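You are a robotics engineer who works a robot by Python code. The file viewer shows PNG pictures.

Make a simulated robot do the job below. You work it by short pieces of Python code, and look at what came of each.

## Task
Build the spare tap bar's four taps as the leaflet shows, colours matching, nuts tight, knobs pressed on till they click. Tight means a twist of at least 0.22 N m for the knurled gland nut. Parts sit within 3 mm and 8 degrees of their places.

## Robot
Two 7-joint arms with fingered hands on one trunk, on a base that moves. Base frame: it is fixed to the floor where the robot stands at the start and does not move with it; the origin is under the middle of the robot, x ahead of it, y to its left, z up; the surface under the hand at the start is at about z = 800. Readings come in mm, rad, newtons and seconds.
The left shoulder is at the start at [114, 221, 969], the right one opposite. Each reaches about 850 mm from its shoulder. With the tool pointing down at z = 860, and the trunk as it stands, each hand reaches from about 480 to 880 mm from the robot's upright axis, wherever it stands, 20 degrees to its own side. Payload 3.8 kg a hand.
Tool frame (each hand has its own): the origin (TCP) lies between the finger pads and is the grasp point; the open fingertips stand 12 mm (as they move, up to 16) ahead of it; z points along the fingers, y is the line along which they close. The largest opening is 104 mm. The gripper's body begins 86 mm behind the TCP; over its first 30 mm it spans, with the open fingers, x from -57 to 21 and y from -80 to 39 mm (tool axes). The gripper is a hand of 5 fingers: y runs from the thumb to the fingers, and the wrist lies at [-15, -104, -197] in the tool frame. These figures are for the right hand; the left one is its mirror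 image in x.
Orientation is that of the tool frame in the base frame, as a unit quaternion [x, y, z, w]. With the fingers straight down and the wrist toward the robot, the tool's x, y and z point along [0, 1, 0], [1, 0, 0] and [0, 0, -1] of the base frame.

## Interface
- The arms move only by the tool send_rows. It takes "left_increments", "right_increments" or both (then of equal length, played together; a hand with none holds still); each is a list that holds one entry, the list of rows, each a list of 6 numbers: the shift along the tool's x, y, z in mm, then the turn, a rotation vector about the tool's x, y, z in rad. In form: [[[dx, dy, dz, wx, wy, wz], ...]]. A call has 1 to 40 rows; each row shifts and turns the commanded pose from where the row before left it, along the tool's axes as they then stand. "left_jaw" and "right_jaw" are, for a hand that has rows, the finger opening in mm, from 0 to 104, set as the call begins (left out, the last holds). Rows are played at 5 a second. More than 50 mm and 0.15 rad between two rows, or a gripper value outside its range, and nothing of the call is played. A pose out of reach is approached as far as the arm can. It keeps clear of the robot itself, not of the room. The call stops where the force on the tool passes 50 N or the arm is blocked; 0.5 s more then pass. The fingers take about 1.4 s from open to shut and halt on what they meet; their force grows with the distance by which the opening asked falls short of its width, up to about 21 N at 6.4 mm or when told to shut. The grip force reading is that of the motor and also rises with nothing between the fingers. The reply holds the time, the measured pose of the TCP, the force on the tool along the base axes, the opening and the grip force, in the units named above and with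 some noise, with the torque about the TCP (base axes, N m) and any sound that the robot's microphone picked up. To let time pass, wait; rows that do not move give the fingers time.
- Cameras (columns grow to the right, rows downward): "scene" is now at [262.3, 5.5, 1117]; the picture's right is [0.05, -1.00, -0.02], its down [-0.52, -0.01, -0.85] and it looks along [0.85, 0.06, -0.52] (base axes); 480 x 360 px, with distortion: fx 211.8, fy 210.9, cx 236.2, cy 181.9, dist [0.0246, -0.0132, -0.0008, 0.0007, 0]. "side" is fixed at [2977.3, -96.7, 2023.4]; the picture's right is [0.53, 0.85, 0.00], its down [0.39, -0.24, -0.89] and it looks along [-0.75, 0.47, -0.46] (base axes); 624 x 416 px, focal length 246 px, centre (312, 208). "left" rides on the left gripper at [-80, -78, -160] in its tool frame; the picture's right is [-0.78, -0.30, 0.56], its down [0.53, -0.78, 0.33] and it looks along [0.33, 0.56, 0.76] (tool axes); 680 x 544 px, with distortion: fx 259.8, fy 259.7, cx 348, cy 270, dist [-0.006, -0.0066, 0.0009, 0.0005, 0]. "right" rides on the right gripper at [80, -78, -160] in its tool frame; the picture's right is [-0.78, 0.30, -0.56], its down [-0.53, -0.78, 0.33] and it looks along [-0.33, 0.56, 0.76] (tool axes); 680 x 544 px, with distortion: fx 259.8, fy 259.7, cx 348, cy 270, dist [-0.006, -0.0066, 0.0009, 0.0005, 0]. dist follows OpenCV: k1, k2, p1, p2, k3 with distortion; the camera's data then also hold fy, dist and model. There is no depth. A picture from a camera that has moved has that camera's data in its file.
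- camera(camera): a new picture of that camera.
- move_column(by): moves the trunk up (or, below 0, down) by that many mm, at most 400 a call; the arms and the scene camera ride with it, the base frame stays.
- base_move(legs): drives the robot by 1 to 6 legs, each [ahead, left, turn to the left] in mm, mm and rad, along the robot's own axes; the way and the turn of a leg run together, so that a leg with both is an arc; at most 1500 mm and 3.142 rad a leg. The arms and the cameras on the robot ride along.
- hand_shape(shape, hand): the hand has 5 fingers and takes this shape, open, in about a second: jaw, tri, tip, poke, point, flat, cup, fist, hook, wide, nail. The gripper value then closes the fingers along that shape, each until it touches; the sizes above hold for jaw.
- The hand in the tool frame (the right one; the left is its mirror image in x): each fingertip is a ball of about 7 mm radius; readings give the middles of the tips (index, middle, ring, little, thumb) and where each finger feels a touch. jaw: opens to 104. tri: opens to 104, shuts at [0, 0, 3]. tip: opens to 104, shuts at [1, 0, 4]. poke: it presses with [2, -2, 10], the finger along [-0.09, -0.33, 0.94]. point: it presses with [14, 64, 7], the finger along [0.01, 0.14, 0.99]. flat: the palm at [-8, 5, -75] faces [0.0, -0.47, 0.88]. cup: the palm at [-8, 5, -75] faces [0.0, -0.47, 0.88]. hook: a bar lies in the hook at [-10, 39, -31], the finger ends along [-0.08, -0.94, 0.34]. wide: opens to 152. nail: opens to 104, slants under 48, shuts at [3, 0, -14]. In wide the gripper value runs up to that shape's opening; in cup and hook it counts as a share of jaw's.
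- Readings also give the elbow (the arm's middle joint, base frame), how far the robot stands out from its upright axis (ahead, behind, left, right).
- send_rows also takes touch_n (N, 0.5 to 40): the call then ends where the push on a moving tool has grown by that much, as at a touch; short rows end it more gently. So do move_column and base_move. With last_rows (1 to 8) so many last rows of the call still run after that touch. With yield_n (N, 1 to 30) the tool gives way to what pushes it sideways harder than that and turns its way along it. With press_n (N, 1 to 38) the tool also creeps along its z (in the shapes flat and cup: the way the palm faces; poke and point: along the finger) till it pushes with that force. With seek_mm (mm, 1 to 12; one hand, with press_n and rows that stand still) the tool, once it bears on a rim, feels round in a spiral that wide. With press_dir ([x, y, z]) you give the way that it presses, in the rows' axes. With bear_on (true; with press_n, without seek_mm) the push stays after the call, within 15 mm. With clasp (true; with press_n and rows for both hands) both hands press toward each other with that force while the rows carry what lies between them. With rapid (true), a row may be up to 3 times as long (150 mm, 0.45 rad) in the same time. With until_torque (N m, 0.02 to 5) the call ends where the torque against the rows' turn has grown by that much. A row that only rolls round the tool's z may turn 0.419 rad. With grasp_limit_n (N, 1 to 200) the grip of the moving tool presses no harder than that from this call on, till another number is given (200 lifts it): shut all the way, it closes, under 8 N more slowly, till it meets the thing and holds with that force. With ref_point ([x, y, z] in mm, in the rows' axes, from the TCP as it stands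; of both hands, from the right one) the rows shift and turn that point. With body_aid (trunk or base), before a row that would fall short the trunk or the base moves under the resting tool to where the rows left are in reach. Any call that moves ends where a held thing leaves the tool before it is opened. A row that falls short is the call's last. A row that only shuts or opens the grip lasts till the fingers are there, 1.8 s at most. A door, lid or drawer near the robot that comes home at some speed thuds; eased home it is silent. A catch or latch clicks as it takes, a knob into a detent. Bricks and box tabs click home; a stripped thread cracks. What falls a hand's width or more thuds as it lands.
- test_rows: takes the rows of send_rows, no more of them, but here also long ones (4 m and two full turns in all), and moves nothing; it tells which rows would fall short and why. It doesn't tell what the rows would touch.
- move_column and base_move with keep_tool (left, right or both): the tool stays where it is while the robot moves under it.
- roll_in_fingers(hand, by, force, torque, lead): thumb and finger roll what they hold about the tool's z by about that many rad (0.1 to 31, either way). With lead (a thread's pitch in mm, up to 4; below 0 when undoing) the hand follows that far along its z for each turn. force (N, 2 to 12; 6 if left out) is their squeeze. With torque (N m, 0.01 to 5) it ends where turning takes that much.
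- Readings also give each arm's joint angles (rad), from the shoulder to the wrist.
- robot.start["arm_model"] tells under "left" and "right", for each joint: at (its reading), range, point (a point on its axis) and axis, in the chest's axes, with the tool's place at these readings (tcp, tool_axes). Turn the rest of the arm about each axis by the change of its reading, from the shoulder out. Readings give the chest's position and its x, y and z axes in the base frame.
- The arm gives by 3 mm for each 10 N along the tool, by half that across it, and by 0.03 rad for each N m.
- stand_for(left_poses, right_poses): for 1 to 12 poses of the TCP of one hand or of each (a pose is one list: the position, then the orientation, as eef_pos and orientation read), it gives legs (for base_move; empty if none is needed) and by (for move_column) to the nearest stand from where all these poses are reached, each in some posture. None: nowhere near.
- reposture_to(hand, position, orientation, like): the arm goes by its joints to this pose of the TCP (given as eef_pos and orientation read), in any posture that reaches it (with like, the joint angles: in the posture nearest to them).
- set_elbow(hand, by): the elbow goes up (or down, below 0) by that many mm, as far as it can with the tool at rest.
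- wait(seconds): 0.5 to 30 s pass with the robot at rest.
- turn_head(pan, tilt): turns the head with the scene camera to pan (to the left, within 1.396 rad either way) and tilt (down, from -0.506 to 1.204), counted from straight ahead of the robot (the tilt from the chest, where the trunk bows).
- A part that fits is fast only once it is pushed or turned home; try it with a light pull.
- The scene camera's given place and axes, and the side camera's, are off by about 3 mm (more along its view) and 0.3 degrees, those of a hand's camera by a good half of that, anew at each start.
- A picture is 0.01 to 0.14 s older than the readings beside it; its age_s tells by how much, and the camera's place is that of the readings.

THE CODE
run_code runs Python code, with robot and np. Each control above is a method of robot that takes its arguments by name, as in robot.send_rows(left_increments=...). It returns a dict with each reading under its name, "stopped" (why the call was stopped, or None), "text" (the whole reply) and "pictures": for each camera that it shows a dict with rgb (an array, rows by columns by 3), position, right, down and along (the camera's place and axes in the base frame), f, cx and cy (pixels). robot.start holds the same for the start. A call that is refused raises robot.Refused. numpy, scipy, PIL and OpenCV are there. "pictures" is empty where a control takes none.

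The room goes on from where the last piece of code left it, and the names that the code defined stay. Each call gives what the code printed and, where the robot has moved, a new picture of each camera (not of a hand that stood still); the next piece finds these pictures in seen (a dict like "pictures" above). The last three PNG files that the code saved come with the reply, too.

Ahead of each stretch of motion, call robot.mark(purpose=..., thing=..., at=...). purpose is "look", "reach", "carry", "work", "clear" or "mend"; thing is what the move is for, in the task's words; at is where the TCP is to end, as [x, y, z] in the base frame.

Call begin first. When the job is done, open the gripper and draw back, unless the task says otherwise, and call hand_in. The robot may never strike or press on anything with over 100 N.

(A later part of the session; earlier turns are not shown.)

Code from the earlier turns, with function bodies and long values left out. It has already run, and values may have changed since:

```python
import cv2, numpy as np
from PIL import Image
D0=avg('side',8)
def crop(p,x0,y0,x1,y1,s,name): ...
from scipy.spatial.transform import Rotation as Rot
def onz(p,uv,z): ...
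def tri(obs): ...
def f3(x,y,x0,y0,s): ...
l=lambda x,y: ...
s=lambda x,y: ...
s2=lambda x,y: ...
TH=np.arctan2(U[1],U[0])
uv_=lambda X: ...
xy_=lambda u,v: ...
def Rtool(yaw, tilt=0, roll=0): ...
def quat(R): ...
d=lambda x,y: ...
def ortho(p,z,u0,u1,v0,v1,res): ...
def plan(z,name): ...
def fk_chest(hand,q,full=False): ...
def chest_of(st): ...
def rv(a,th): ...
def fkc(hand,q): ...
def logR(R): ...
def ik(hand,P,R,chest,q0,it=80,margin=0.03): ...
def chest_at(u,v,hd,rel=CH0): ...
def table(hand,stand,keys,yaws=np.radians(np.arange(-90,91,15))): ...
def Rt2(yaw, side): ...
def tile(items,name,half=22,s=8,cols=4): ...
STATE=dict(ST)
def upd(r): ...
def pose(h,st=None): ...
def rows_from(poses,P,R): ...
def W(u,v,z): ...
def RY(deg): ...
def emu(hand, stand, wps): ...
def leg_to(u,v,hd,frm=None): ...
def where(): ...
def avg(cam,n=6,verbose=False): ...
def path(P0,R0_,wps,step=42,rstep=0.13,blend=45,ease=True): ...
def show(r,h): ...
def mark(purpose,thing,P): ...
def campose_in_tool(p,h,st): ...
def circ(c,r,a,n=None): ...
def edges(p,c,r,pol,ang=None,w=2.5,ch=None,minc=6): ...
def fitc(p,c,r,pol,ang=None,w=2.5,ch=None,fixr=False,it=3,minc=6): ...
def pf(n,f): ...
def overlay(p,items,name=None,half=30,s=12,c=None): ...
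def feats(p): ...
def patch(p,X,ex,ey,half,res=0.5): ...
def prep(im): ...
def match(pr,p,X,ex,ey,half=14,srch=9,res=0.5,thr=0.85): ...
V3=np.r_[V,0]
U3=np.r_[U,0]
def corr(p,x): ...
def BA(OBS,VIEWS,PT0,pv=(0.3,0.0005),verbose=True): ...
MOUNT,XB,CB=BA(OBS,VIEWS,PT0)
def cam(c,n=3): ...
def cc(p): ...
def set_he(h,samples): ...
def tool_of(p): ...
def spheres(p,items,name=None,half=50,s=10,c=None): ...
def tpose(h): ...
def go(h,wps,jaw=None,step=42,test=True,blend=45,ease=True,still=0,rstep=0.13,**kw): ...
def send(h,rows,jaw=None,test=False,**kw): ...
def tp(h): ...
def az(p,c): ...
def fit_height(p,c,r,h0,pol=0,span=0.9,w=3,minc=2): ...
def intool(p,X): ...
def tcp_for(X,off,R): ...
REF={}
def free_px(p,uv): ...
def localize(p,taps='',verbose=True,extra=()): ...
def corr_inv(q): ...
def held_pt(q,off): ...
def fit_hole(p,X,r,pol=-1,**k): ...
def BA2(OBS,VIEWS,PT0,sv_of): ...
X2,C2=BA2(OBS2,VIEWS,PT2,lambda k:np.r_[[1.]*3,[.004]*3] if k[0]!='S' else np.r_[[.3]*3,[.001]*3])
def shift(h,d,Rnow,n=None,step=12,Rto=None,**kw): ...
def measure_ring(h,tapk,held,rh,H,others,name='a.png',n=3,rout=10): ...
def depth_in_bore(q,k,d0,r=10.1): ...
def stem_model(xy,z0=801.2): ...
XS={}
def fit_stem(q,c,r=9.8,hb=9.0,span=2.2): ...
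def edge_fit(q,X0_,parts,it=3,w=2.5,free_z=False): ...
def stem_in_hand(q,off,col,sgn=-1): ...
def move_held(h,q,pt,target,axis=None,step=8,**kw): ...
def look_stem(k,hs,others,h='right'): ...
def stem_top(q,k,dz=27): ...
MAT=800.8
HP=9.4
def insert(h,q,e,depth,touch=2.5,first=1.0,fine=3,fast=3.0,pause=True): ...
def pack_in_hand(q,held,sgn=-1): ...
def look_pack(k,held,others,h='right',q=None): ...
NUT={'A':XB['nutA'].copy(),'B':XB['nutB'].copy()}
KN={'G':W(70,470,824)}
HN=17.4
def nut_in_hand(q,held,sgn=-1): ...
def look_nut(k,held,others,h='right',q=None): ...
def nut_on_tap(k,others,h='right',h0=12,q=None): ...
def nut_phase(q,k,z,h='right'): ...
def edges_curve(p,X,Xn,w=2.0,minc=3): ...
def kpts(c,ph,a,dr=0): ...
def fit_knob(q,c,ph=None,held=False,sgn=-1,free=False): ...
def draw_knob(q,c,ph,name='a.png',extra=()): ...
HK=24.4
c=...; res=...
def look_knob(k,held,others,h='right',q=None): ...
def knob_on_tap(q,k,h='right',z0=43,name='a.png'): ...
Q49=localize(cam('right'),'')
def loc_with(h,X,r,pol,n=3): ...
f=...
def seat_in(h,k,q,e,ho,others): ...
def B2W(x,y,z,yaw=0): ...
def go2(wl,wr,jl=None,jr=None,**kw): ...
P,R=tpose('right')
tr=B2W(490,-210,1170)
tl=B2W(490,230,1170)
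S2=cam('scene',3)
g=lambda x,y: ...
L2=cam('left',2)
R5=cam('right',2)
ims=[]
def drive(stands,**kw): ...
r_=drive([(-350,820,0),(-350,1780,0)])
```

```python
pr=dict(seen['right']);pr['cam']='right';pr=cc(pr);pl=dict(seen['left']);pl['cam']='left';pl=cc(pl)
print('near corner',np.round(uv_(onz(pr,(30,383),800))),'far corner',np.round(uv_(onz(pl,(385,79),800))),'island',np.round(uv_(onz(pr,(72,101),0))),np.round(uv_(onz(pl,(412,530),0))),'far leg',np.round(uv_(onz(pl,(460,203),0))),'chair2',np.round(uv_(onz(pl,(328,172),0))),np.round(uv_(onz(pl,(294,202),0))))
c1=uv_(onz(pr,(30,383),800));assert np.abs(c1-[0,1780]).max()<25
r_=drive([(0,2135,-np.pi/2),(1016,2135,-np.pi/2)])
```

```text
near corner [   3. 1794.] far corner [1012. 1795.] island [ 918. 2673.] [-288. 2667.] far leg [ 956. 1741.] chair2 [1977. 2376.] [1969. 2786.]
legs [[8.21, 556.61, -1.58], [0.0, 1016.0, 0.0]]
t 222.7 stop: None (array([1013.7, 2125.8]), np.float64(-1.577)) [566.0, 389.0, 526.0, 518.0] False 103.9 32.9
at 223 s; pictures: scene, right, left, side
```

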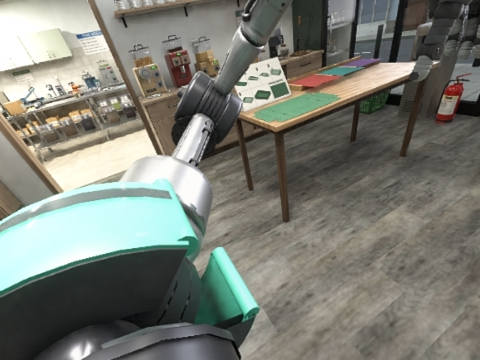

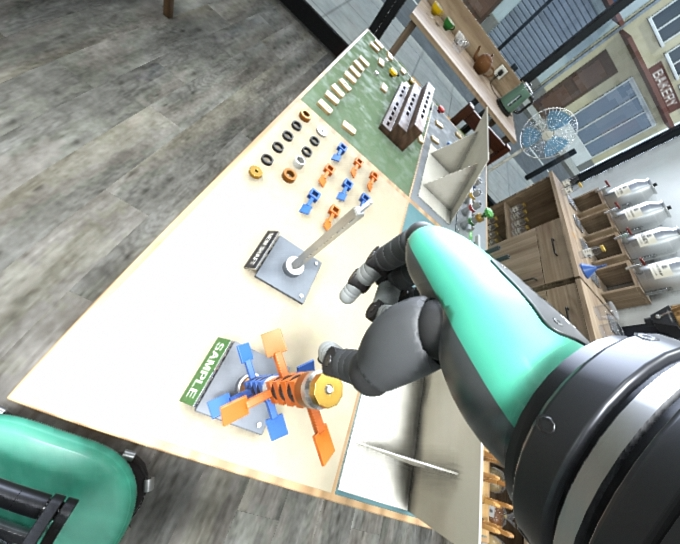

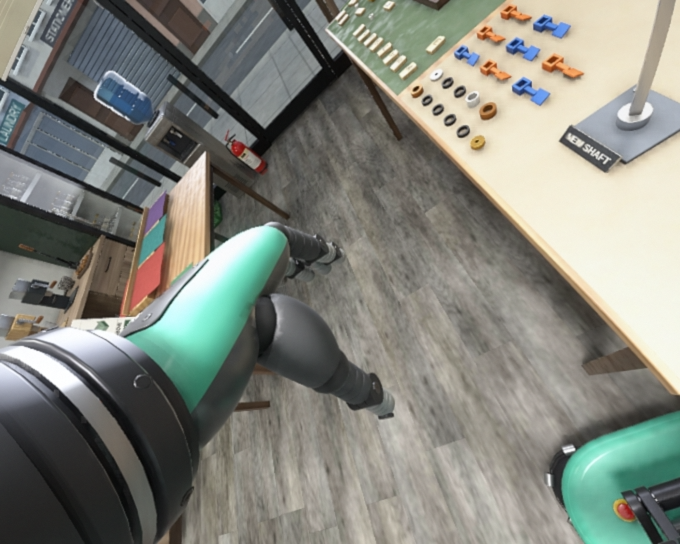

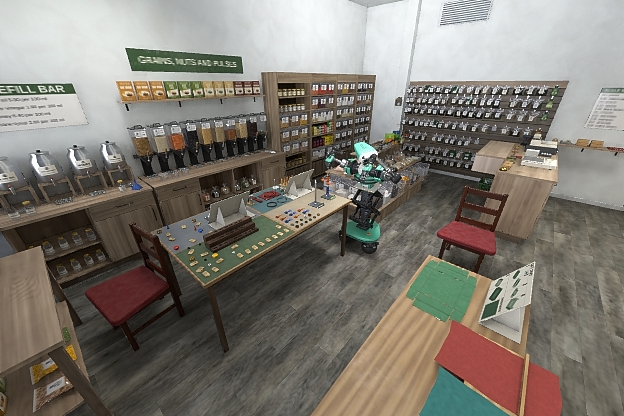

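```python
def omap(p,z,u0,u1,v0,v1,res=1.0,step=50):
    im=ortho(p,z,u0,u1,v0,v1,res).copy()
    for u in range(int(np.ceil(u0/step))*step,u1,step):y=int((u1-u)/res);cv2.line(im,(0,y),(10,y),(255,0,0),1);cv2.putText(im,str(u),(12,y+4),0,0.4,(255,0,0),1)
    for v in range(int(np.ceil(v0/step))*step,v1,step):x=int((v1-v)/res);cv2.line(im,(x,0),(x,10),(255,0,0),1);cv2.putText(im,str(v),(x-10,22),0,0.4,(255,0,0),1)
    return im
Image.fromarray(np.hstack([omap(Q49,806,300,1020,-30,470,0.8),omap(CB['R0'],806,300,1020,-30,470,0.8)])).save('a.png')
CHR=None
def chest_rel():
    cp,cR=chest_of(STATE);x,y,h=STATE['robot x, y, heading'];Rz=Rot.from_euler('z',-h).as_matrix();return Rz@(cp-np.array([x,y,0])),Rz@cR
CHR=chest_rel();print(CHR[0])
def table2(hand,stand,pts,yaws):
    ch=chest_at(*stand,rel=CHR);print(hand,stand,'yaws',list(yaws))
    for k,(u,v,z) in pts.items():
        s=''
        for y in yaws:
            q,e,pp=ik(hand,W(u,v,z),RY(y),ch,STATE[hand+'_joint angles'],margin=0.08)
            s+=' %4s'%('%d'%(pp[3][2]) if e<1 else '.')
        print('%10s'%k,s)
FP=dict(nutD=(680,75,815),packD=(736,144,815),knobY=(790,206,823),seatC=(846,128,815),seatD=(853,330,815),s1=(470,130,815),s2=(470,265,815),s3=(545,45,815),s4=(420,110,815))
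table2('left',(1250,380,np.pi-0.2),FP,range(120,271,15))
table2('right',(1250,380,np.pi-0.2),FP,range(120,271,15))
table2('right',(1260,260,np.pi+0.6),FP,range(120,271,15))
```

```text
[  24.55649427   -1.46239165 1097.9       ]
left (1250, 380, 2.941592653589793) yaws [120, 135, 150, 165, 180, 195, 210, 225, 240, 255, 270]
      nutD  1071 1080 1085 1087 1084 1077 1069 1060 1053 1047 1066
     packD  1084 1090 1093 1091 1084 1073 1062 1053 1046 1072 1102
     knobY  1089 1094 1092    .    .    . 1049 1041 1079 1111 1131
     seatC  1124 1134    .    .    .    .    .    .    . 1098 1128
     seatD     .    .    .    .    .    . 1057 1094 1112    .    .
        s1     .    . 1031 1029 1029 1030 1032 1036 1043    .    .
        s2     . 1035 1026 1025 1027 1030 1034 1042    .    .    .
        s3  1036 1033 1038 1042 1044 1043 1041 1039 1037 1037 1038
        s4     .    .    .    .    .    .    .    .    .    .    .
right (1250, 380, 2.941592653589793) yaws [120, 135, 150, 165, 180, 195, 210, 225, 240, 255, 270]
      nutD     .    .    .    .    .    .    .    .    .    .    .
     packD     .    .    .    .    .    .    .    .    .    .    .
     knobY     .    .    .    . 1037 1122 1116 1107 1093    .    .
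     seatC     .    .    .    .    .    .    .    . 1058    .    .
     seatD  1128 1135 1139 1140 1138 1131 1120 1110 1102    . 1253
        s1     .    .    .    .    .    .    .    .    .    .    .
        s2     .    .    .    .    .    .    .    .    .    .    .
        s3     .    .    .    .    .    .    .    .    .    .    .
        s4     .    .    .    .    .    .    .    .    .    .    .
right (1260, 260, 3.741592653589793) yaws [120, 135, 150, 165, 180, 195, 210, 225, 240, 255, 270]
      nutD  1097 1105 1110 1113 1112 1109 1104 1098 1094    .    .
     packD  1109 1114 1116 1116 1113 1106 1100 1095 1092    .    .
     knobY  1128 1119 1119 1115 1108    .    .    . 1084    .    .
     seatC  1120 1119 1122 1123 1122 1117 1108 1098 1092 1089 1133
     seatD     .    .    .    .    .    .    .    .    .    .    .
        s1     .    . 1072 1082 1085 1084 1079    .    .    .    .
        s2  1082 1091 1096 1097 1096 1093 1090    .    .    .    .
        s3     .    . 1078 1087 1091 1091 1087 1081    .    .    .
        s4     .    .    .    .    .    .    .    .    .    .    .
at 223 s; pictures: a.png
```

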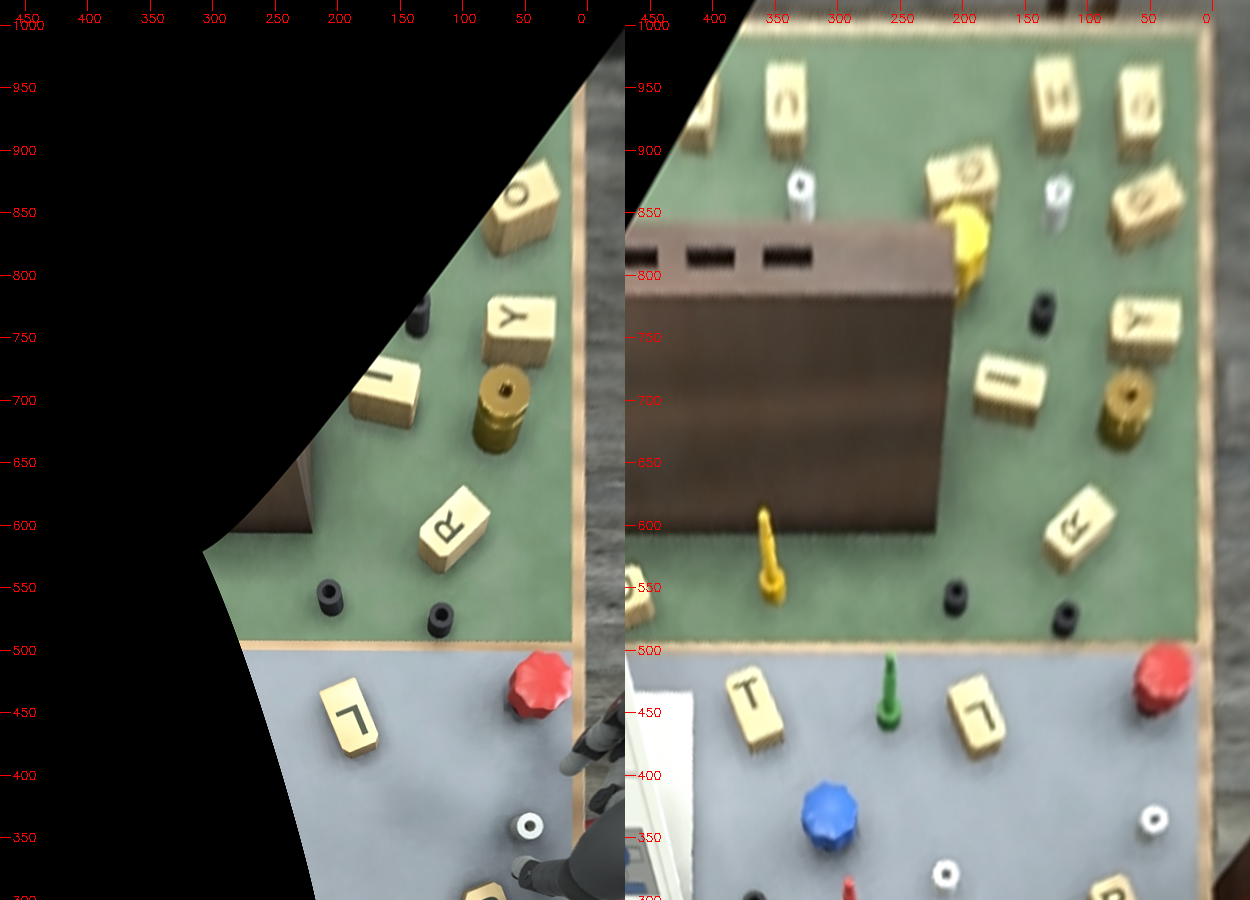

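```python
r_=drive([(1370,1795,-np.pi),(1370,480,-np.pi)])
r_=drive([(1265,265,-np.pi+0.6)])
mark('look','parts on the far mat',tpose('right')[0])
r_=upd(robot.turn_head(pan=-0.45,tilt=0.55))
S3=cam('scene',3);R6=cam('right',3);L3=cam('left',3)
Image.fromarray(np.hstack([omap(R6,812,300,1020,-30,470,0.8),omap(S3,812,300,1020,-30,470,0.8)])).save('a.png')
```

```text
legs [[-21.72, 539.14, -1.56], [0.0, 1315.0, 0.0]]
t 233.8 stop: None (array([1376.4,  491.6]), np.float64(-3.136)) [566.0, 370.0, 525.0, 519.0] False 103.9 32.9
legs [[176.52, 185.84, 0.59]]
t 236.3 stop: None (array([1259.3,  269.7]), np.float64(-2.547)) [567.0, 386.0, 526.0, 518.0] False 103.9 32.9
at 238 s; pictures: scene, right, left, side, a.png
```

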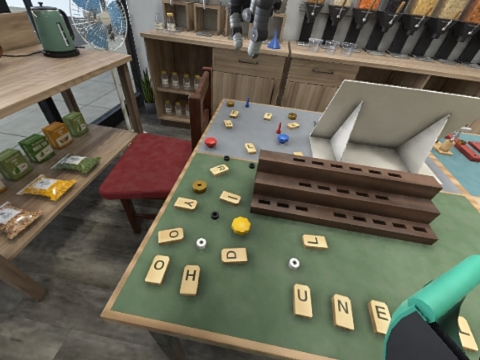

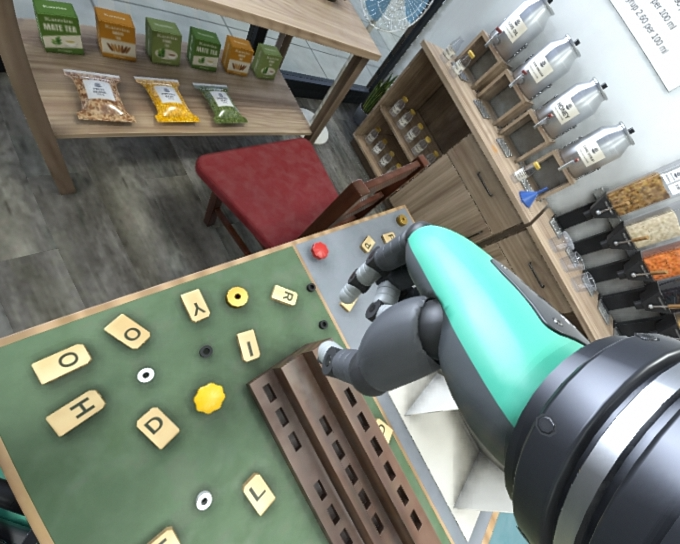

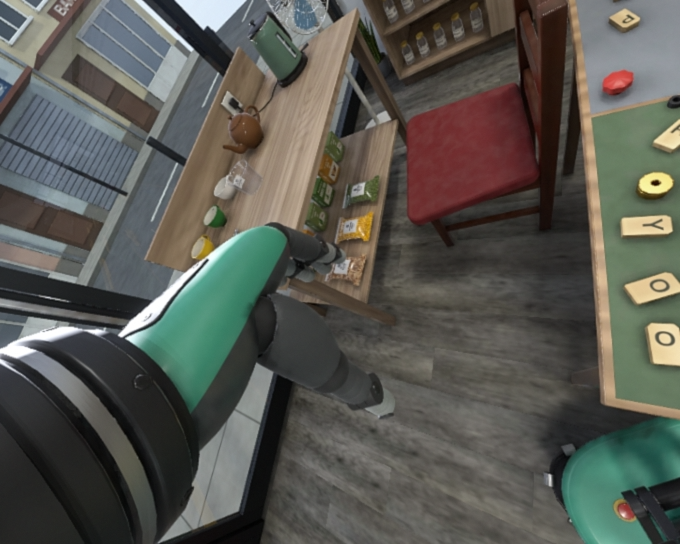

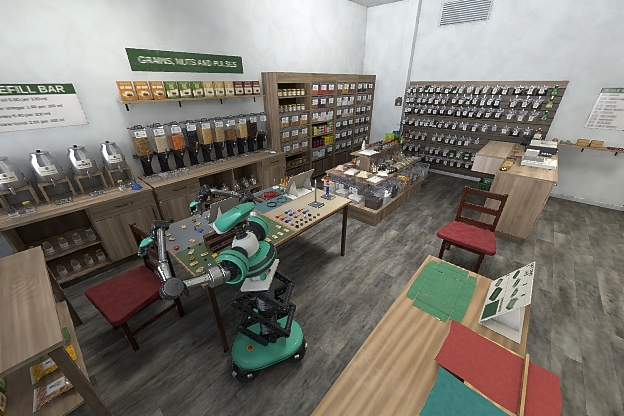

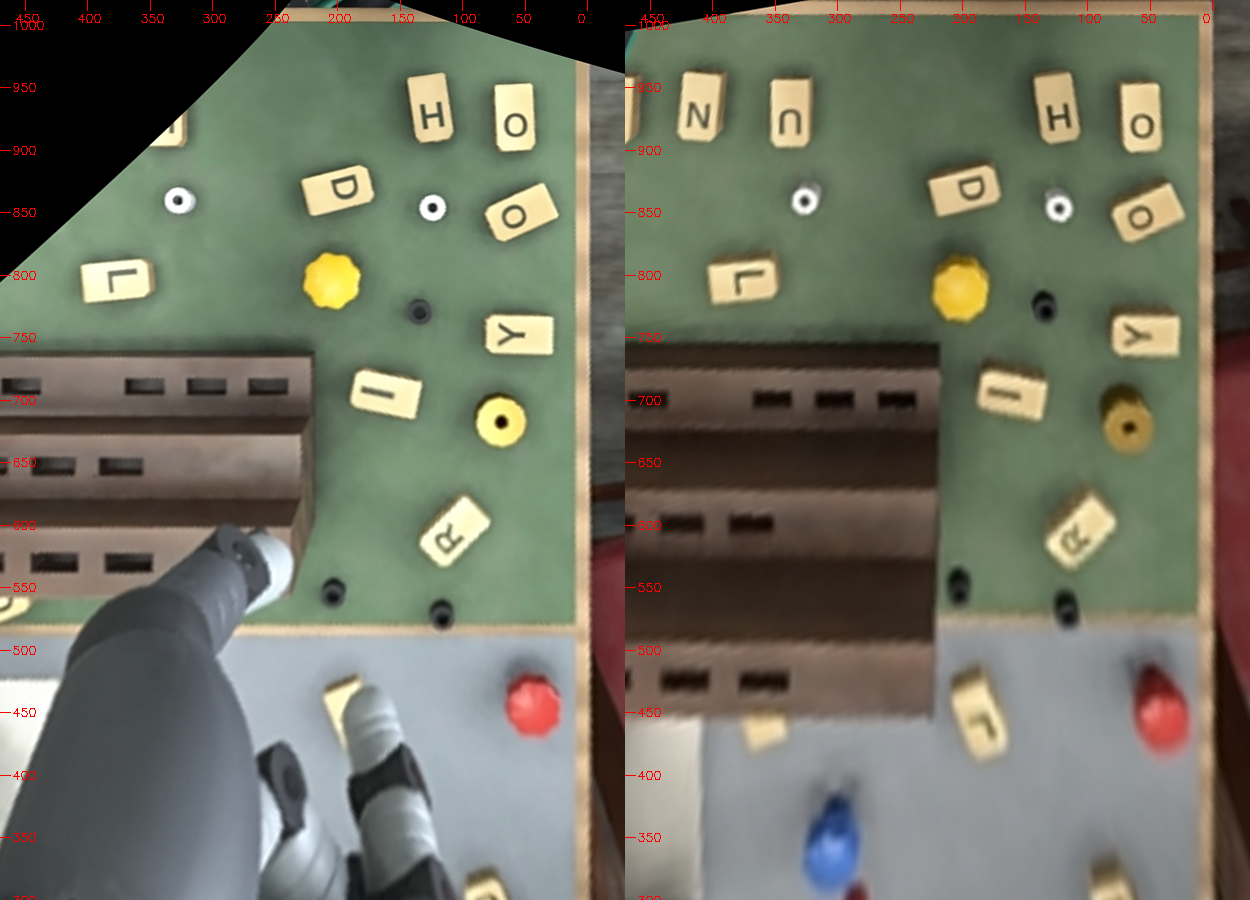

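```python
ZT=812.9
REF['tR']=(Q49,np.r_[xy_(592,110),ZT],V3,U3)
Q6=localize(R6,'')
for n,(u,v) in dict(O1=(921,57),H=(928,125),O2=(847,58),D=(870,194),Y=(752,60),I=(704,168),L2=(796,372)).items():
    REF['t'+n]=(Q6,W(u,v,ZT),V3,U3)
Q3=localize(S3,'')
for n,(u,v) in dict(U=(923,337),N=(928,411),E=(928,480)).items():
    REF['t'+n]=(Q3,W(u,v,ZT),V3,U3)
REF['tT']=(C2['R0'],X2['tileT']+[0.7,0.4,-0.3],V3,U3)
FAR={}
f=fitc(Q6,W(685,68,MAT+HN),5.3,-1,w=4);pf('nutD',f);FAR['nutD']=f['c']
f=fitc(Q6,W(770,133,MAT+HP),9.75,-1,w=3,ang=az(Q6,W(770,133,810))+np.pi+np.linspace(-2,2,40));pf('packD',f);FAR['packD']=f['c']
f=fitc(Q6,W(854,123,MAT+12),10,1,w=3);pf('seatC',f);FAR['seatC']=f['c']
f=fitc(Q6,W(859,327,MAT+12),10,1,w=3);pf('seatD',f);FAR['seatD']=f['c']
c,phY,res=fit_knob(Q6,W(797,203,MAT+HK));FAR['knobY']=c;print(res,'valleys at yaw',(np.degrees(phY-TH)+22.5)%45+np.array([90,135,180,225]))
for k,X in FAR.items():print(k,np.round(uv_(X),1))
P,R=tpose('right')
DST=dict(knobY=W(462,268,MAT+HK),packD=W(530,62,MAT+HP),nutD=W(458,124,MAT+HN))
for y in (150,165,180,195):
    for k in DST:
        wps=[(FAR[k]+[0,0,150],RY(y)),(FAR[k],RY(y)),(FAR[k]+[0,0,120],RY(y)),(DST[k]+[0,0,120],RY(180)),(DST[k],RY(180))]
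        print(y,k,robot.test_rows(right_increments=[rows_from(wps,P,R)])['text'].split('\n')[0][:150])
```

```text
located with 1 points, med px 0.01 tool shift [-0.32  0.64  0.13] z-axis [-0.0031  0.0026 -1.    ]
Traceback (most recent call last):
  File "code78", line 7, in <module>
    Q3=localize(S3,'')
  File "code25", line 42, in localize
    if verbose:print('  located with',len(Xs),'points, med px %.2f'%np.median(np.linalg.norm(proj(q,Xs)-us,axis=1)),'tool shift',np.round(tool_of(q)[0]-tool_of(p)[0],2),'z-axis',np.round(tool_of(q)[1][:,2],4))
                                                                                                                                          ~~~~~~~^^^
  File "code20", line 16, in tool_of
    raw=p['raw'];t,R=HE[raw['cam']];Rt=Rc(raw)@R.T;return raw['position']-Rt@t,Rt
                     ~~^^^^^^^^^^^^
KeyError: 'scene'
at 238 s; pictures: none, as the robot has not moved
```

```python
Q3=localize(S3,'',verbose=False)
for n,(u,v) in dict(U=(923,337),N=(928,411),E=(928,480)).items():
    REF['t'+n]=(Q3,W(u,v,ZT),V3,U3)
REF['tT']=(C2['R0'],X2['tileT']+[0.7,0.4,-0.3],V3,U3)
FAR={}
f=fitc(Q6,W(685,68,MAT+HN),5.3,-1,w=4);pf('nutD',f);FAR['nutD']=f['c']
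f=fitc(Q6,W(770,133,MAT+HP),9.75,-1,w=3,ang=az(Q6,W(770,133,810))+np.pi+np.linspace(-2,2,40));pf('packD',f);FAR['packD']=f['c']
f=fitc(Q6,W(854,123,MAT+12),10,1,w=3);pf('seatC',f);FAR['seatC']=f['c']
f=fitc(Q6,W(859,327,MAT+12),10,1,w=3);pf('seatD',f);FAR['seatD']=f['c']
c,phY,res=fit_knob(Q6,W(797,203,MAT+HK));FAR['knobY']=c;print(res,'valleys at yaw',(np.degrees(phY-TH)+22.5)%45+np.array([90,135,180,225]))
for k,X in FAR.items():print(k,np.round(uv_(X),1))
P,R=tpose('right')
DST=dict(knobY=W(462,268,MAT+HK),packD=W(530,62,MAT+HP),nutD=W(458,124,MAT+HN))
for y in (150,165,180,195):
    for k in DST:
        wps=[(FAR[k]+[0,0,150],RY(y)),(FAR[k],RY(y)),(FAR[k]+[0,0,120],RY(y)),(DST[k]+[0,0,120],RY(180)),(DST[k],RY(180))]
        print(y,k,robot.test_rows(right_increments=[rows_from(wps,P,R)])['text'].split('\n')[0][:150])
```

```text
nutD [1201.89  -81.07  818.2 ] r 5.20 res 0.15 n 72
packD [1264.57    2.43  810.2 ] r 7.63 res 0.24 n 38
seatC [1349.22   18.6   812.8 ] r 10.34 res 0.12 n 72
seatD [1299.13  214.37  812.8 ] r 12.28 res 0.43 n 52
0.26946496545991655 valleys at yaw [127.34891729 172.34891729 217.34891729 262.34891729]
nutD [684.2  71.6]
packD [768. 134.]
seatC [853.7 125.5]
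seatD [861.2 327.4]
knobY [796.3 205. ]
150 knobY every row is in reach
150 packD every row is in reach
150 nutD every row is in reach
165 knobY every row is in reach
165 packD every row is in reach
165 nutD every row is in reach
180 knobY every row is in reach
180 packD every row is in reach
180 nutD every row is in reach
195 knobY every row is in reach
195 packD every row is in reach
195 nutD every row is in reach
at 238 s; pictures: scene, side
```

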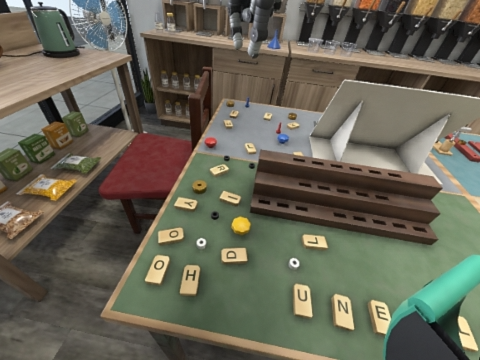

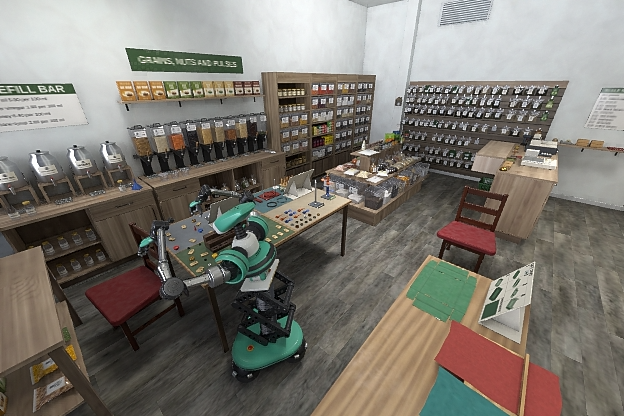

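```python
Rg=RY(172.3);Pg=tcp_for(np.r_[FAR['knobY'][:2],MAT+22.7],[0,0.6,0],Rg)
mark('reach','yellow knob',Pg)
r_=go('right',[(Pg+[0,0,130],Rg),(Pg+[0,0,32],Rg)],jaw=56);print(r_['right_joint angles'],r_['right_elbow'])
Q55=localize(cam('right'),'');c,ph,res=fit_knob(Q55,FAR['knobY'],phY);print(np.round(uv_(c),1),res,intool(Q55,c),(np.degrees(ph-TH)+22.5)%45+135);draw_knob(Q55,c,ph)
f=fitc(Q55,FAR['packD'],5.2,-1,w=4);pf('packD hole',f);FAR['packD']=f['c'];pf('outer',fitc(Q55,f['c'],9.75,-1,ang=az(Q55,f['c'])+np.pi+np.linspace(-1.5,1.5,40)))
```

```text
t 241.1 right stop: None | xyz [1272.    76.1  856.6] uv [796.  202.5] yaw 172.1 z-axis [-0.004  0.001 -1.   ] | F [0.4, 0.7, -0.7] T [-0.01, -0.03, -0.02] | w 54.4 g 0.1
   > right joints allow a turn about the tool's z of: [4.538, -1.396]
     by camera [1273.12   76.35  857.78] uv [797.12 202.45] z-axis [-0.0057  0.0023 -1.    ] tips [[-0.2, 35.4, 3.0], [0.3, -36.2, 3.2]]
[2.093, 1.011, -2.002, 2.423, -2.138, 1.691, -1.002] [1195.3, 372.3, 1130.3]
  located with 5 points, med px 0.15 tool shift [ 0.03  1.87 -1.21] z-axis [-0.0063  0.0017 -1.    ]
[796.4 204.9] 0.14355154335248088 [-0.42777448  1.14754608 31.37692472] 172.07260571750854
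packD hole [1265.3     4.88  810.2 ] r 5.24 res 0.08 n 72
outer [1265.33    4.94  810.2 ] r 9.79 res 0.08 n 39
at 241 s; pictures: scene, right, side, a.png
```

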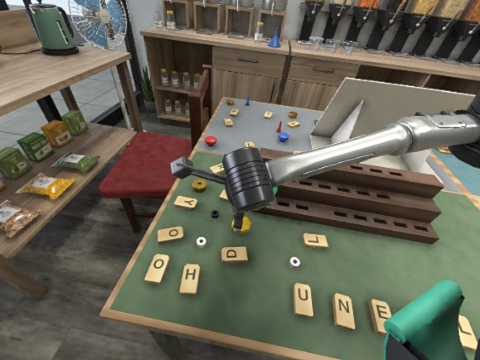

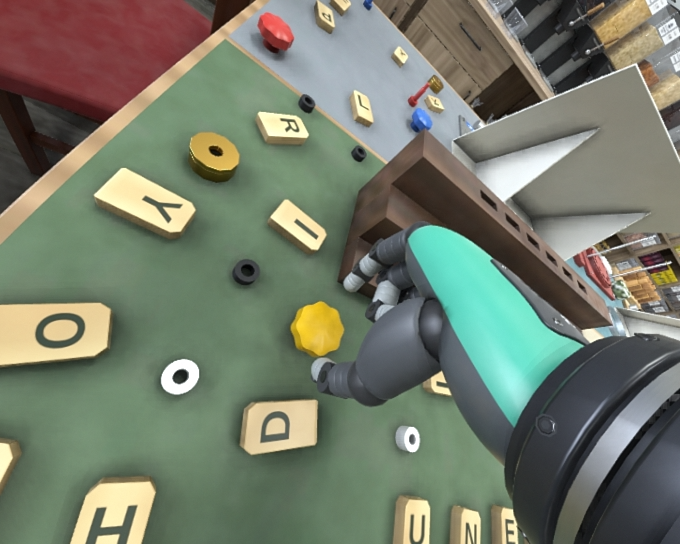

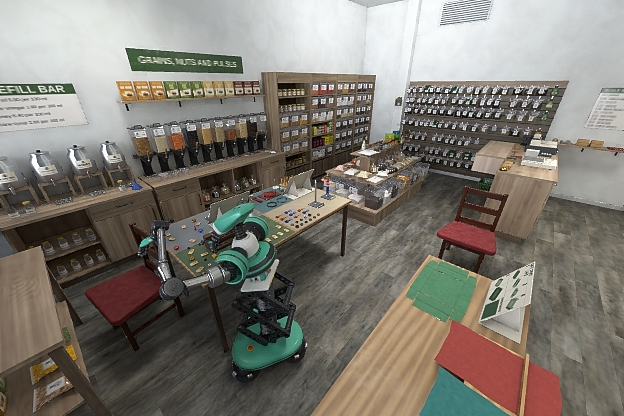

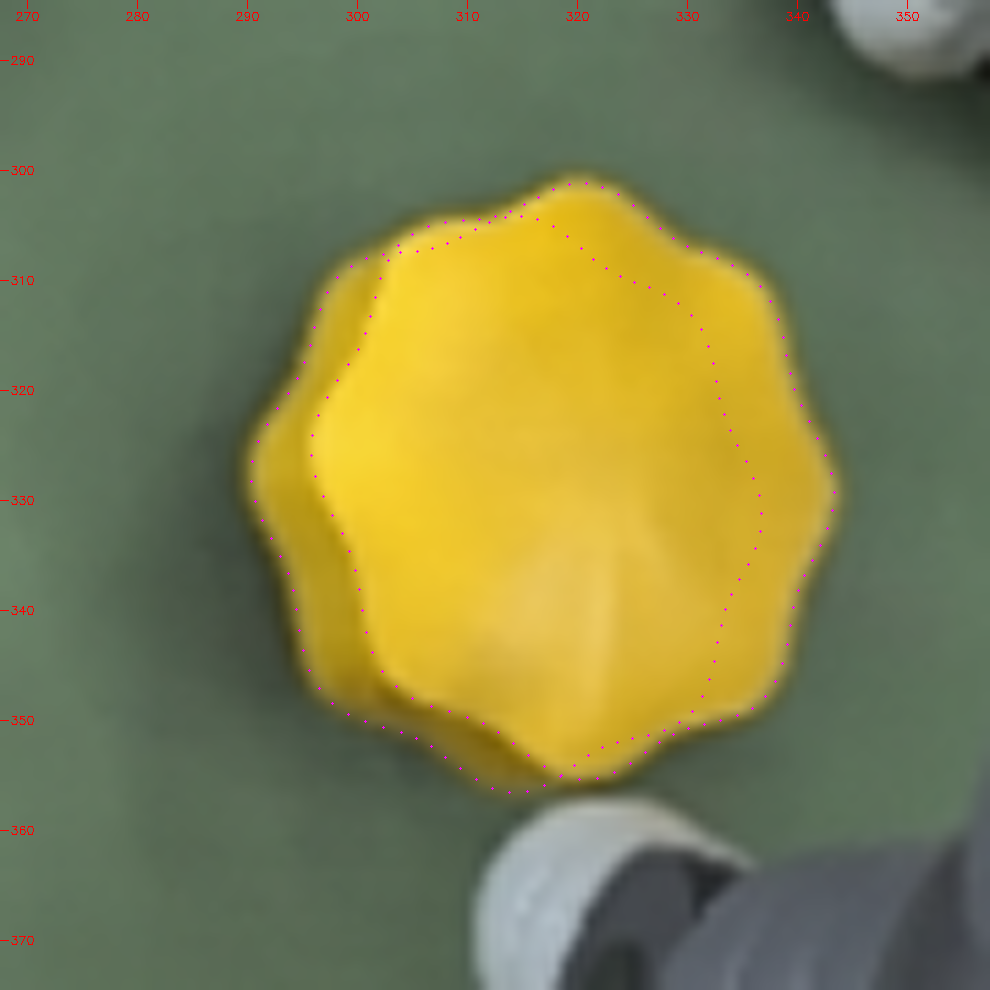

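```python
def descend_to(h,q,X,off,step=11,**kw):
    P,R=tool_of(q);tgt=tcp_for(X,off,R)
    rows=rows_from(path(P,R,[(tgt+[0,0,min(14,(P[2]-tgt[2])*0.5)],R),(tgt,R)],step=step,blend=5,ease=False),P,R)
    return send(h,rows,**kw)
def set_down(h,q,off,R1,dst,via,thing,jaw):
    """carry the held part (point off in the tool) to dst, set it down by touch, open"""
    Pg=tcp_for(dst,off,R1);mark('carry',thing,Pg)
    go(h,via+[(Pg+[0,0,45],R1),(Pg+[0,0,5],R1)])
    q=localize(cam(h,2),'');P,R=tool_of(q);dz=held_pt(q,off)[2]-dst[2];print('  above the mat %.1f'%dz)
    r=shift(h,[0,0,-(dz+2.5)],R,step=1.5,touch_n=2)
    q=localize(cam(h,2),'',verbose=False);print('  above the mat %.1f'%(held_pt(q,off)[2]-dst[2]))
    mark('clear',thing,Pg);send(h,[[0]*6],jaw=jaw);return held_pt(q,off)
descend_to('right',Q55,np.r_[c[:2],MAT+22.7],[0,0.6,0])
Q56=localize(cam('right',2),'',verbose=False);c,ph,res=fit_knob(Q56,c,ph,held=True);o=intool(Q56,c);print(o,res)
assert abs(o[0])<2.5 and abs(o[1]-0.6)<2.5
r_=send('right',[[0]*6],jaw=0,grasp_limit_n=10);assert 34<r_['right_grip_width']<42
P,R=tpose('right')
KN['Y']=set_down('right',Q56,o,RY(180),DST['knobY'],[(P+[0,0,95],R),(W(690,190,960),RY(176)),(W(480,255,965),RY(180))],'yellow knob',56)
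Q57=localize(cam('right',2),'');c,phY,res=fit_knob(Q57,np.r_[KN['Y'][:2],MAT+HK],None,held=True);KN['Y']=c;print(np.round(uv_(c),1),res);draw_knob(Q57,c,phY)
```

```text
t 242.3 right stop: None | xyz [1270.7   76.3  822.8] uv [794.8 203.1] yaw 172.1 z-axis [-0.004  0.001 -1.   ] | F [-0.1, 0.1, 0.3] T [0.0, 0.01, -0.01] | w 54.4 g 0.1
   > right joints allow a turn about the tool's z of: [4.538, -1.396]
     by camera [1270.39   78.04  822.67] uv [794.97 204.84] z-axis [-0.0042  0.0026 -1.    ] tips [[-0.2, 35.4, 3.0], [0.3, -36.2, 3.2]]
[ 0.51736839 -0.16997286 -2.20195527] 0.18057634756262497
t 243.8 right stop: None | xyz [1270.9   76.4  823. ] uv [795.  203.1] yaw 172.1 z-axis [-0.004  0.001 -1.   ] | F [-0.2, -1.1, -0.4] T [0.0, 0.0, 0.02] | w 36.9 g 9.9
   > left_mean force: [-0.19, 0.01, 0.16]
   > right_mean force: [0.03, -0.16, 0.01]
   > right_touch: [[-0.6, 20.3, 4.2], -, -, -, [-2.1, -22.0, 2.9]]
   > right joints allow a turn about the tool's z of: [4.538, -1.396]
     by camera [1270.49   78.17  822.84] uv [795.11 204.94] z-axis [-0.0041  0.0022 -1.    ] tips [[0.1, 23.7, 3.8], [-0.2, -27.1, 3.1]]
t 247.3 right stop: None | xyz [933.8  43.9 828.3] uv [462.5 267.4] yaw 179.8 z-axis [ 0.004 -0.001 -1.   ] | F [-0.1, 0.5, -0.7] T [0.0, -0.03, 0.0] | w 36.4 g 9.8
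   > right_touch: [[0.1, 19.7, 4.6], -, -, -, [-1.2, -22.4, 2.8]]
   > right joints allow a turn about the tool's z of: [1.222, -0.524]
     by camera [933.36  45.34 827.97] uv [462.49 268.95] z-axis [ 0.0039 -0.0013 -1.    ] tips [[0.1, 23.7, 3.8], [-0.2, -27.1, 3.1]]
  located with 5 points, med px 0.11 tool shift [ 0.62  0.97 -0.58] z-axis [ 0.0046 -0.0061 -1.    ]
  above the mat 4.4
t 249.0 right stop: stopped in row 5 (right hand): the force on the tool changed by as much as was asked; the commanded pose now lies on the row's line, as far along as the tool got | xyz [932.6  43.  822.2] uv [461.1 266.9] yaw 179.8 z-axis [ 0.004 -0.001 -1.   ] | F [-0.9, -0.8, -0.9] T [-0.04, -0.01, -0.03] | w 36.3 g 9.9
   > right_touch: [[-0.3, 19.7, 4.5], -, -, -, [-1.4, -22.2, 3.4]]
   > right joints allow a turn about the tool's z of: [1.222, -0.524]
   > stopped in row 5 (right hand): the force on the tool changed by as much as was asked; the commanded pose now lies on the row's line, as far along as the tool got
     by camera [933.5   44.61 822.37] uv [462.41 268.21] z-axis [ 0.0038 -0.0033 -1.    ] tips [[0.1, 23.7, 3.8], [-0.5, -26.9, 3.3]]
  above the mat -0.5
t 251.2 right stop: None | xyz [935.1  43.8 822.6] uv [463.7 267. ] yaw 179.8 z-axis [ 0.006 -0.002 -1.   ] | F [0.3, -0.1, 0.3] T [-0.02, -0.01, -0.01] | w 55.8 g 0.1
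   > left_mean force: [-0.03, -0.17, 0.14]
   > right_mean force: [-0.08, -0.21, 0.17]
   > right joints allow a turn about the tool's z of: [1.222, -0.524]
     by camera [934.89  44.25 822.49] uv [463.65 267.47] z-axis [ 0.004  -0.0026 -1.    ] tips [[-1.3, 34.4, 3.0], [0.6, -35.4, 4.1]]
  located with 5 points, med px 0.09 tool shift [-0.32  1.18 -0.2 ] z-axis [ 0.0041 -0.007  -1.    ]
[463.  268.2] 0.1422770892449124
at 251 s; pictures: scene, right, side, a.png
```

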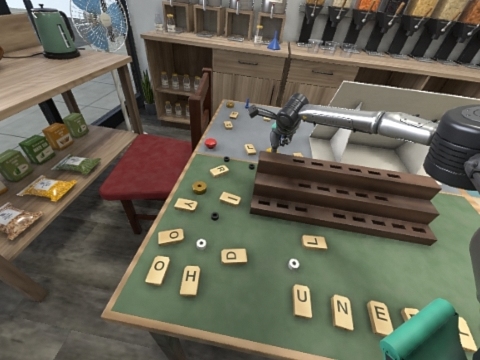

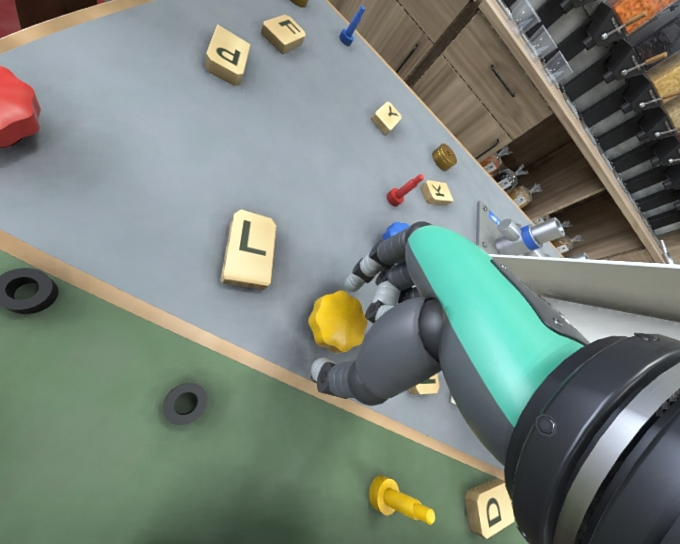

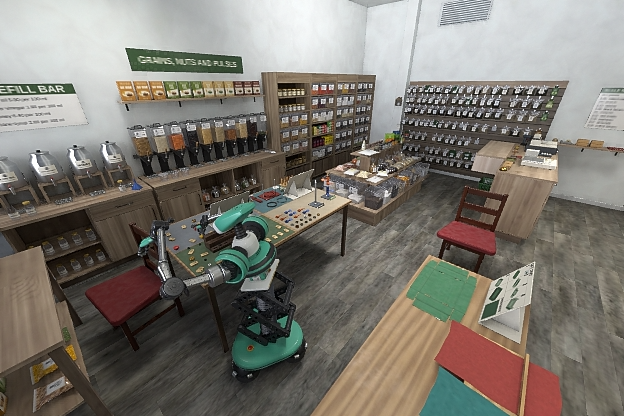

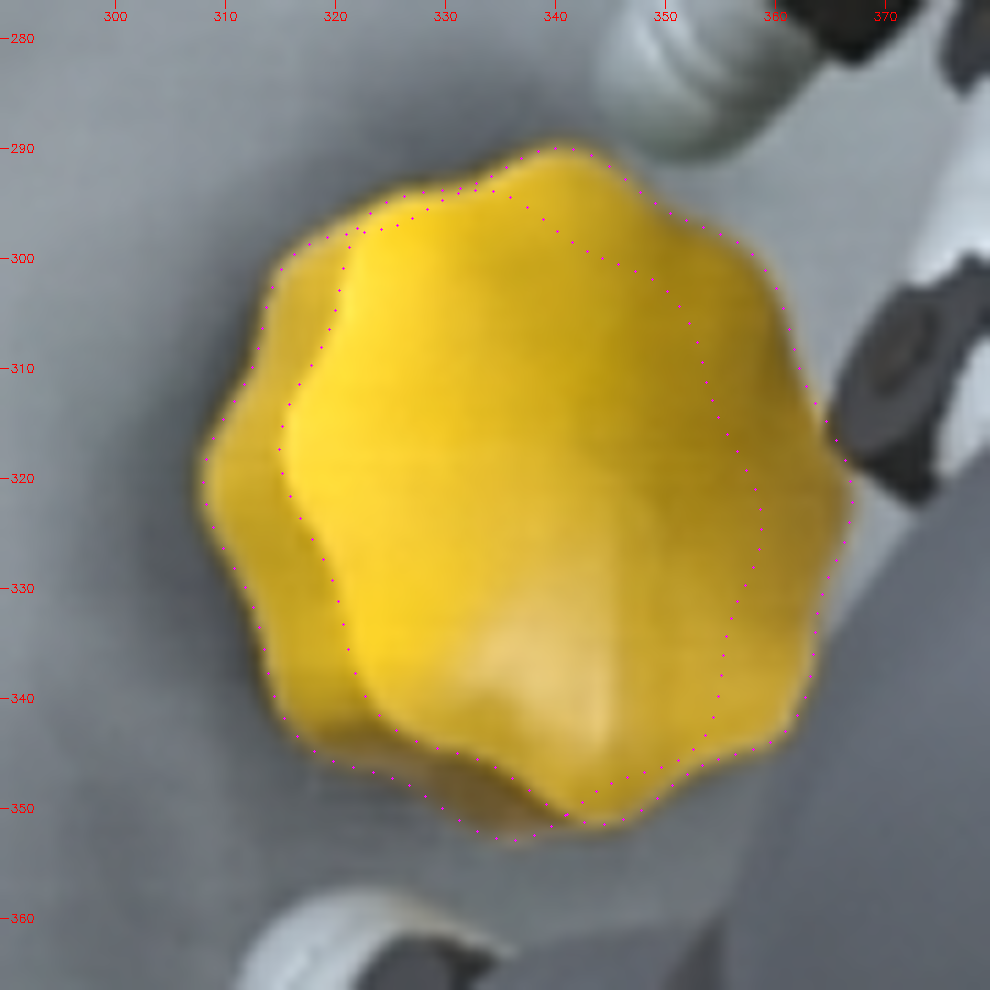

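```python
PK={}
f=fitc(Q57,W(540,207,MAT+HP),5.2,-1,w=4);f=fitc(Q57,f['c'],9.75,-1,w=3);pf('packB',f);PK['B']=f['c']
f=fitc(Q57,W(521,119,MAT+HP),5.2,-1,w=6);pf('packC',f);PK['C']=f['c']
print(uv_(PK['B']),uv_(PK['C']))
ft=fitc(Q57,onz(Q57,(387,495.5),MAT+8.8),9.8,0,w=3,fixr=True);pf('stemY',ft);print(uv_(ft['c']));XS['Y']=np.r_[ft['c'][:2],MAT]
Rg=RY(180);Pg=tcp_for(np.r_[FAR['nutD'][:2],MAT+14.0],[0,0.8,0],Rg)
mark('reach','gland nut',Pg)
P,R=tpose('right')
r_=go('right',[(P+[0,0,100],R),(W(520,150,935),Rg),(Pg+[0,0,90],Rg),(Pg+[0,0,28],Rg)],jaw=54)
Q58=localize(cam('right',2),'');f=fitc(Q58,FAR['nutD'],5.3,-1,w=4);pf('nut',f);print(intool(Q58,f['c']))
overlay(Q58,[(f['c'],5.3),(f['c'],19.2),(f['c']-[0,0,HN],19.2)],'a.png',half=45,s=11,c=(325,322));
```

```text
packB [1027.06    7.25  810.2 ] r 9.88 res 0.06 n 48
packC [1034.9   -82.08  810.2 ] r 5.35 res 0.04 n 72
[541.55786179 205.87566089] [523.76809557 117.98366476]
stemY [995.23 151.28 809.6 ] r 9.80 res 0.16 n 60
[551.83303157 353.02010334]
t 254.2 right stop: None | xyz [1201.6  -81.6  840.3] uv [683.8  71.2] yaw 179.8 z-axis [ 0.004 -0.001 -1.   ] | F [-0.1, -0.7, 0.2] T [0.01, 0.04, 0.0] | w 54.8 g 0.1
   > right joints allow a turn about the tool's z of: [2.094, -1.222]
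     by camera [1200.76  -81.24  841.32] uv [683.08  71.82] z-axis [ 0.0044 -0.0012 -1.    ] tips [[-0.9, 33.9, 4.1], [-0.1, -35.0, 3.2]]
  located with 4 points, med px 0.08 tool shift [1.53 1.7  0.27] z-axis [ 0.0048 -0.0054 -1.    ]
nut [1201.21  -80.85  818.2 ] r 5.53 res 0.08 n 68
[ 0.80462783  1.48213042 23.39789733]
at 254 s; pictures: scene, right, side, a.png
```

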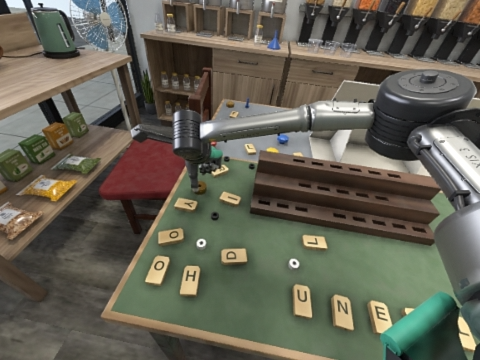

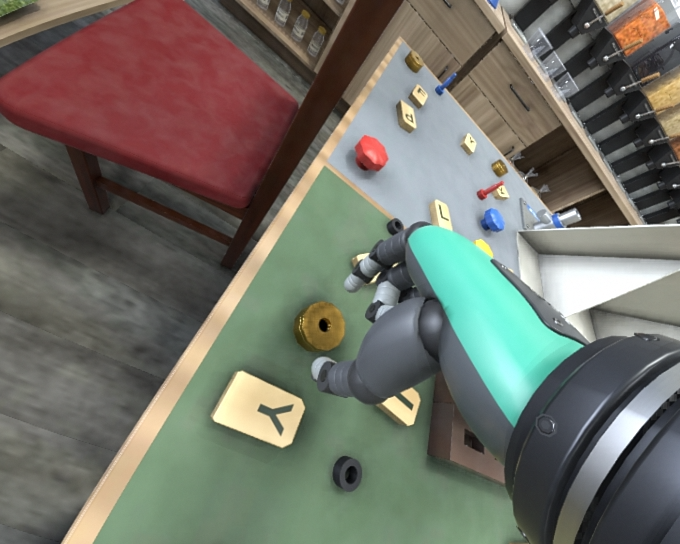

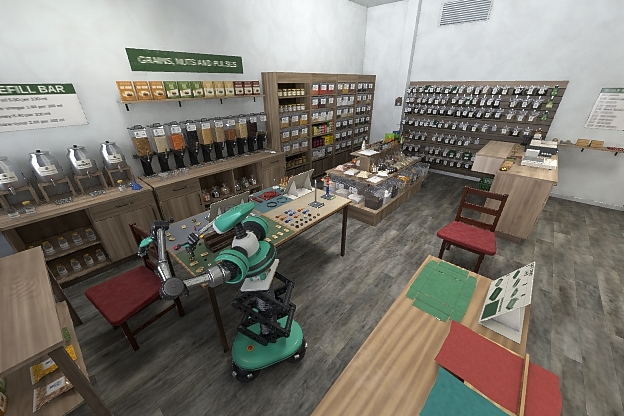

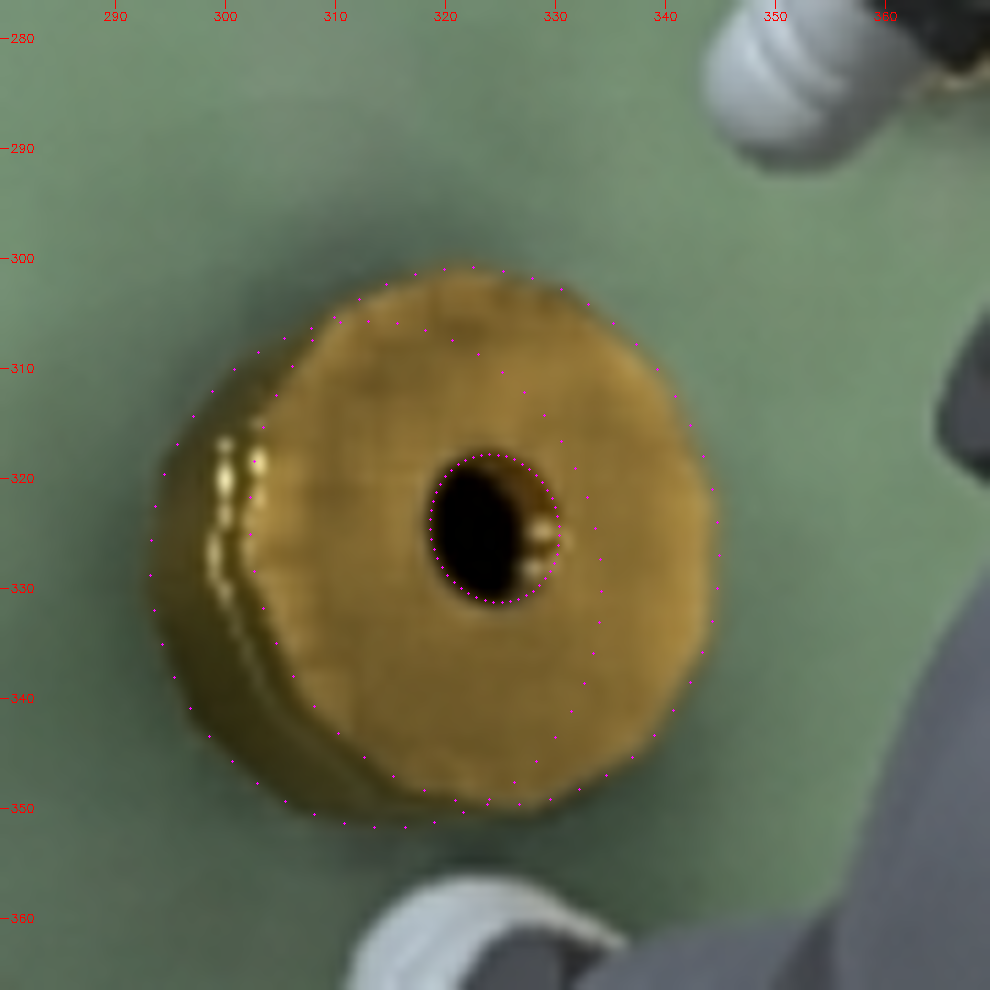

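```python
descend_to('right',Q58,np.r_[f['c'][:2],MAT+14.0],[0,0.8,0])
Q59=localize(cam('right',2),'',verbose=False);f=fitc(Q59,f['c'],5.3,-1,w=3);o=intool(Q59,f['c']);print(o)
assert abs(o[0])<2.5 and abs(o[1]-0.8)<2.5
r_=send('right',[[0]*6],jaw=0,grasp_limit_n=10);assert 33<r_['right_grip_width']<40
P,R=tpose('right')
NUT['D']=set_down('right',Q59,o,RY(180),W(456,122,MAT+HN),[(P+[0,0,62],R),(W(480,118,877),RY(180))],'gland nut',50)
Q60=localize(cam('right',2),'');f=fitc(Q60,np.r_[NUT['D'][:2],MAT+HN],5.3,-1,w=4);NUT['D']=f['c'];print(uv_(f['c']))
overlay(Q60,[(f['c'],5.3),(f['c'],19.2),(f['c']-[0,0,HN],19.2)],'a.png',half=45,s=11,c=(335,322));
```

```text
t 255.2 right stop: None | xyz [1202.   -81.9  813.8] uv [684.1  70.8] yaw 180.0 z-axis [ 0.004 -0.001 -1.   ] | F [-0.5, 0.5, -1.0] T [0.02, 0.04, -0.02] | w 54.8 g 0.0
   > right joints allow a turn about the tool's z of: [1.92, -1.222]
     by camera [1201.78  -80.85  813.67] uv [684.16  71.9 ] z-axis [ 0.0045 -0.002  -1.    ] tips [[-0.9, 33.9, 4.1], [-0.1, -35.0, 3.2]]
[ 0.54829036  0.97622689 -3.55544717]
t 256.9 right stop: None | xyz [1202.2  -81.7  814. ] uv [684.3  71. ] yaw 179.8 z-axis [ 0.004 -0.001 -1.   ] | F [0.1, -1.0, 0.1] T [-0.01, -0.02, 0.02] | w 31.8 g 10.2
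   > left_mean force: [-0.2, -0.12, -0.07]
   > right_mean force: [-0.17, -0.05, 0.01]
   > right_touch: [[-0.7, 18.6, 3.8], -, -, -, [-0.2, -20.0, 3.2]]
   > right joints allow a turn about the tool's z of: [1.92, -1.222]
     by camera [1201.97  -80.66  813.87] uv [684.4   72.02] z-axis [ 0.0044 -0.0022 -1.    ] tips [[-1.3, 22.8, 4.2], [0.3, -25.5, 2.7]]
Traceback (most recent call last):
  File "code83", line 5, in <module>
    r_=send('right',[[0]*6],jaw=0,grasp_limit_n=10);assert 33<r_['right_grip_width']<40
                                                           ^^^^^^^^^^^^^^^^^^^^^^^^^^^^
AssertionError
at 257 s; pictures: scene, right, side
```

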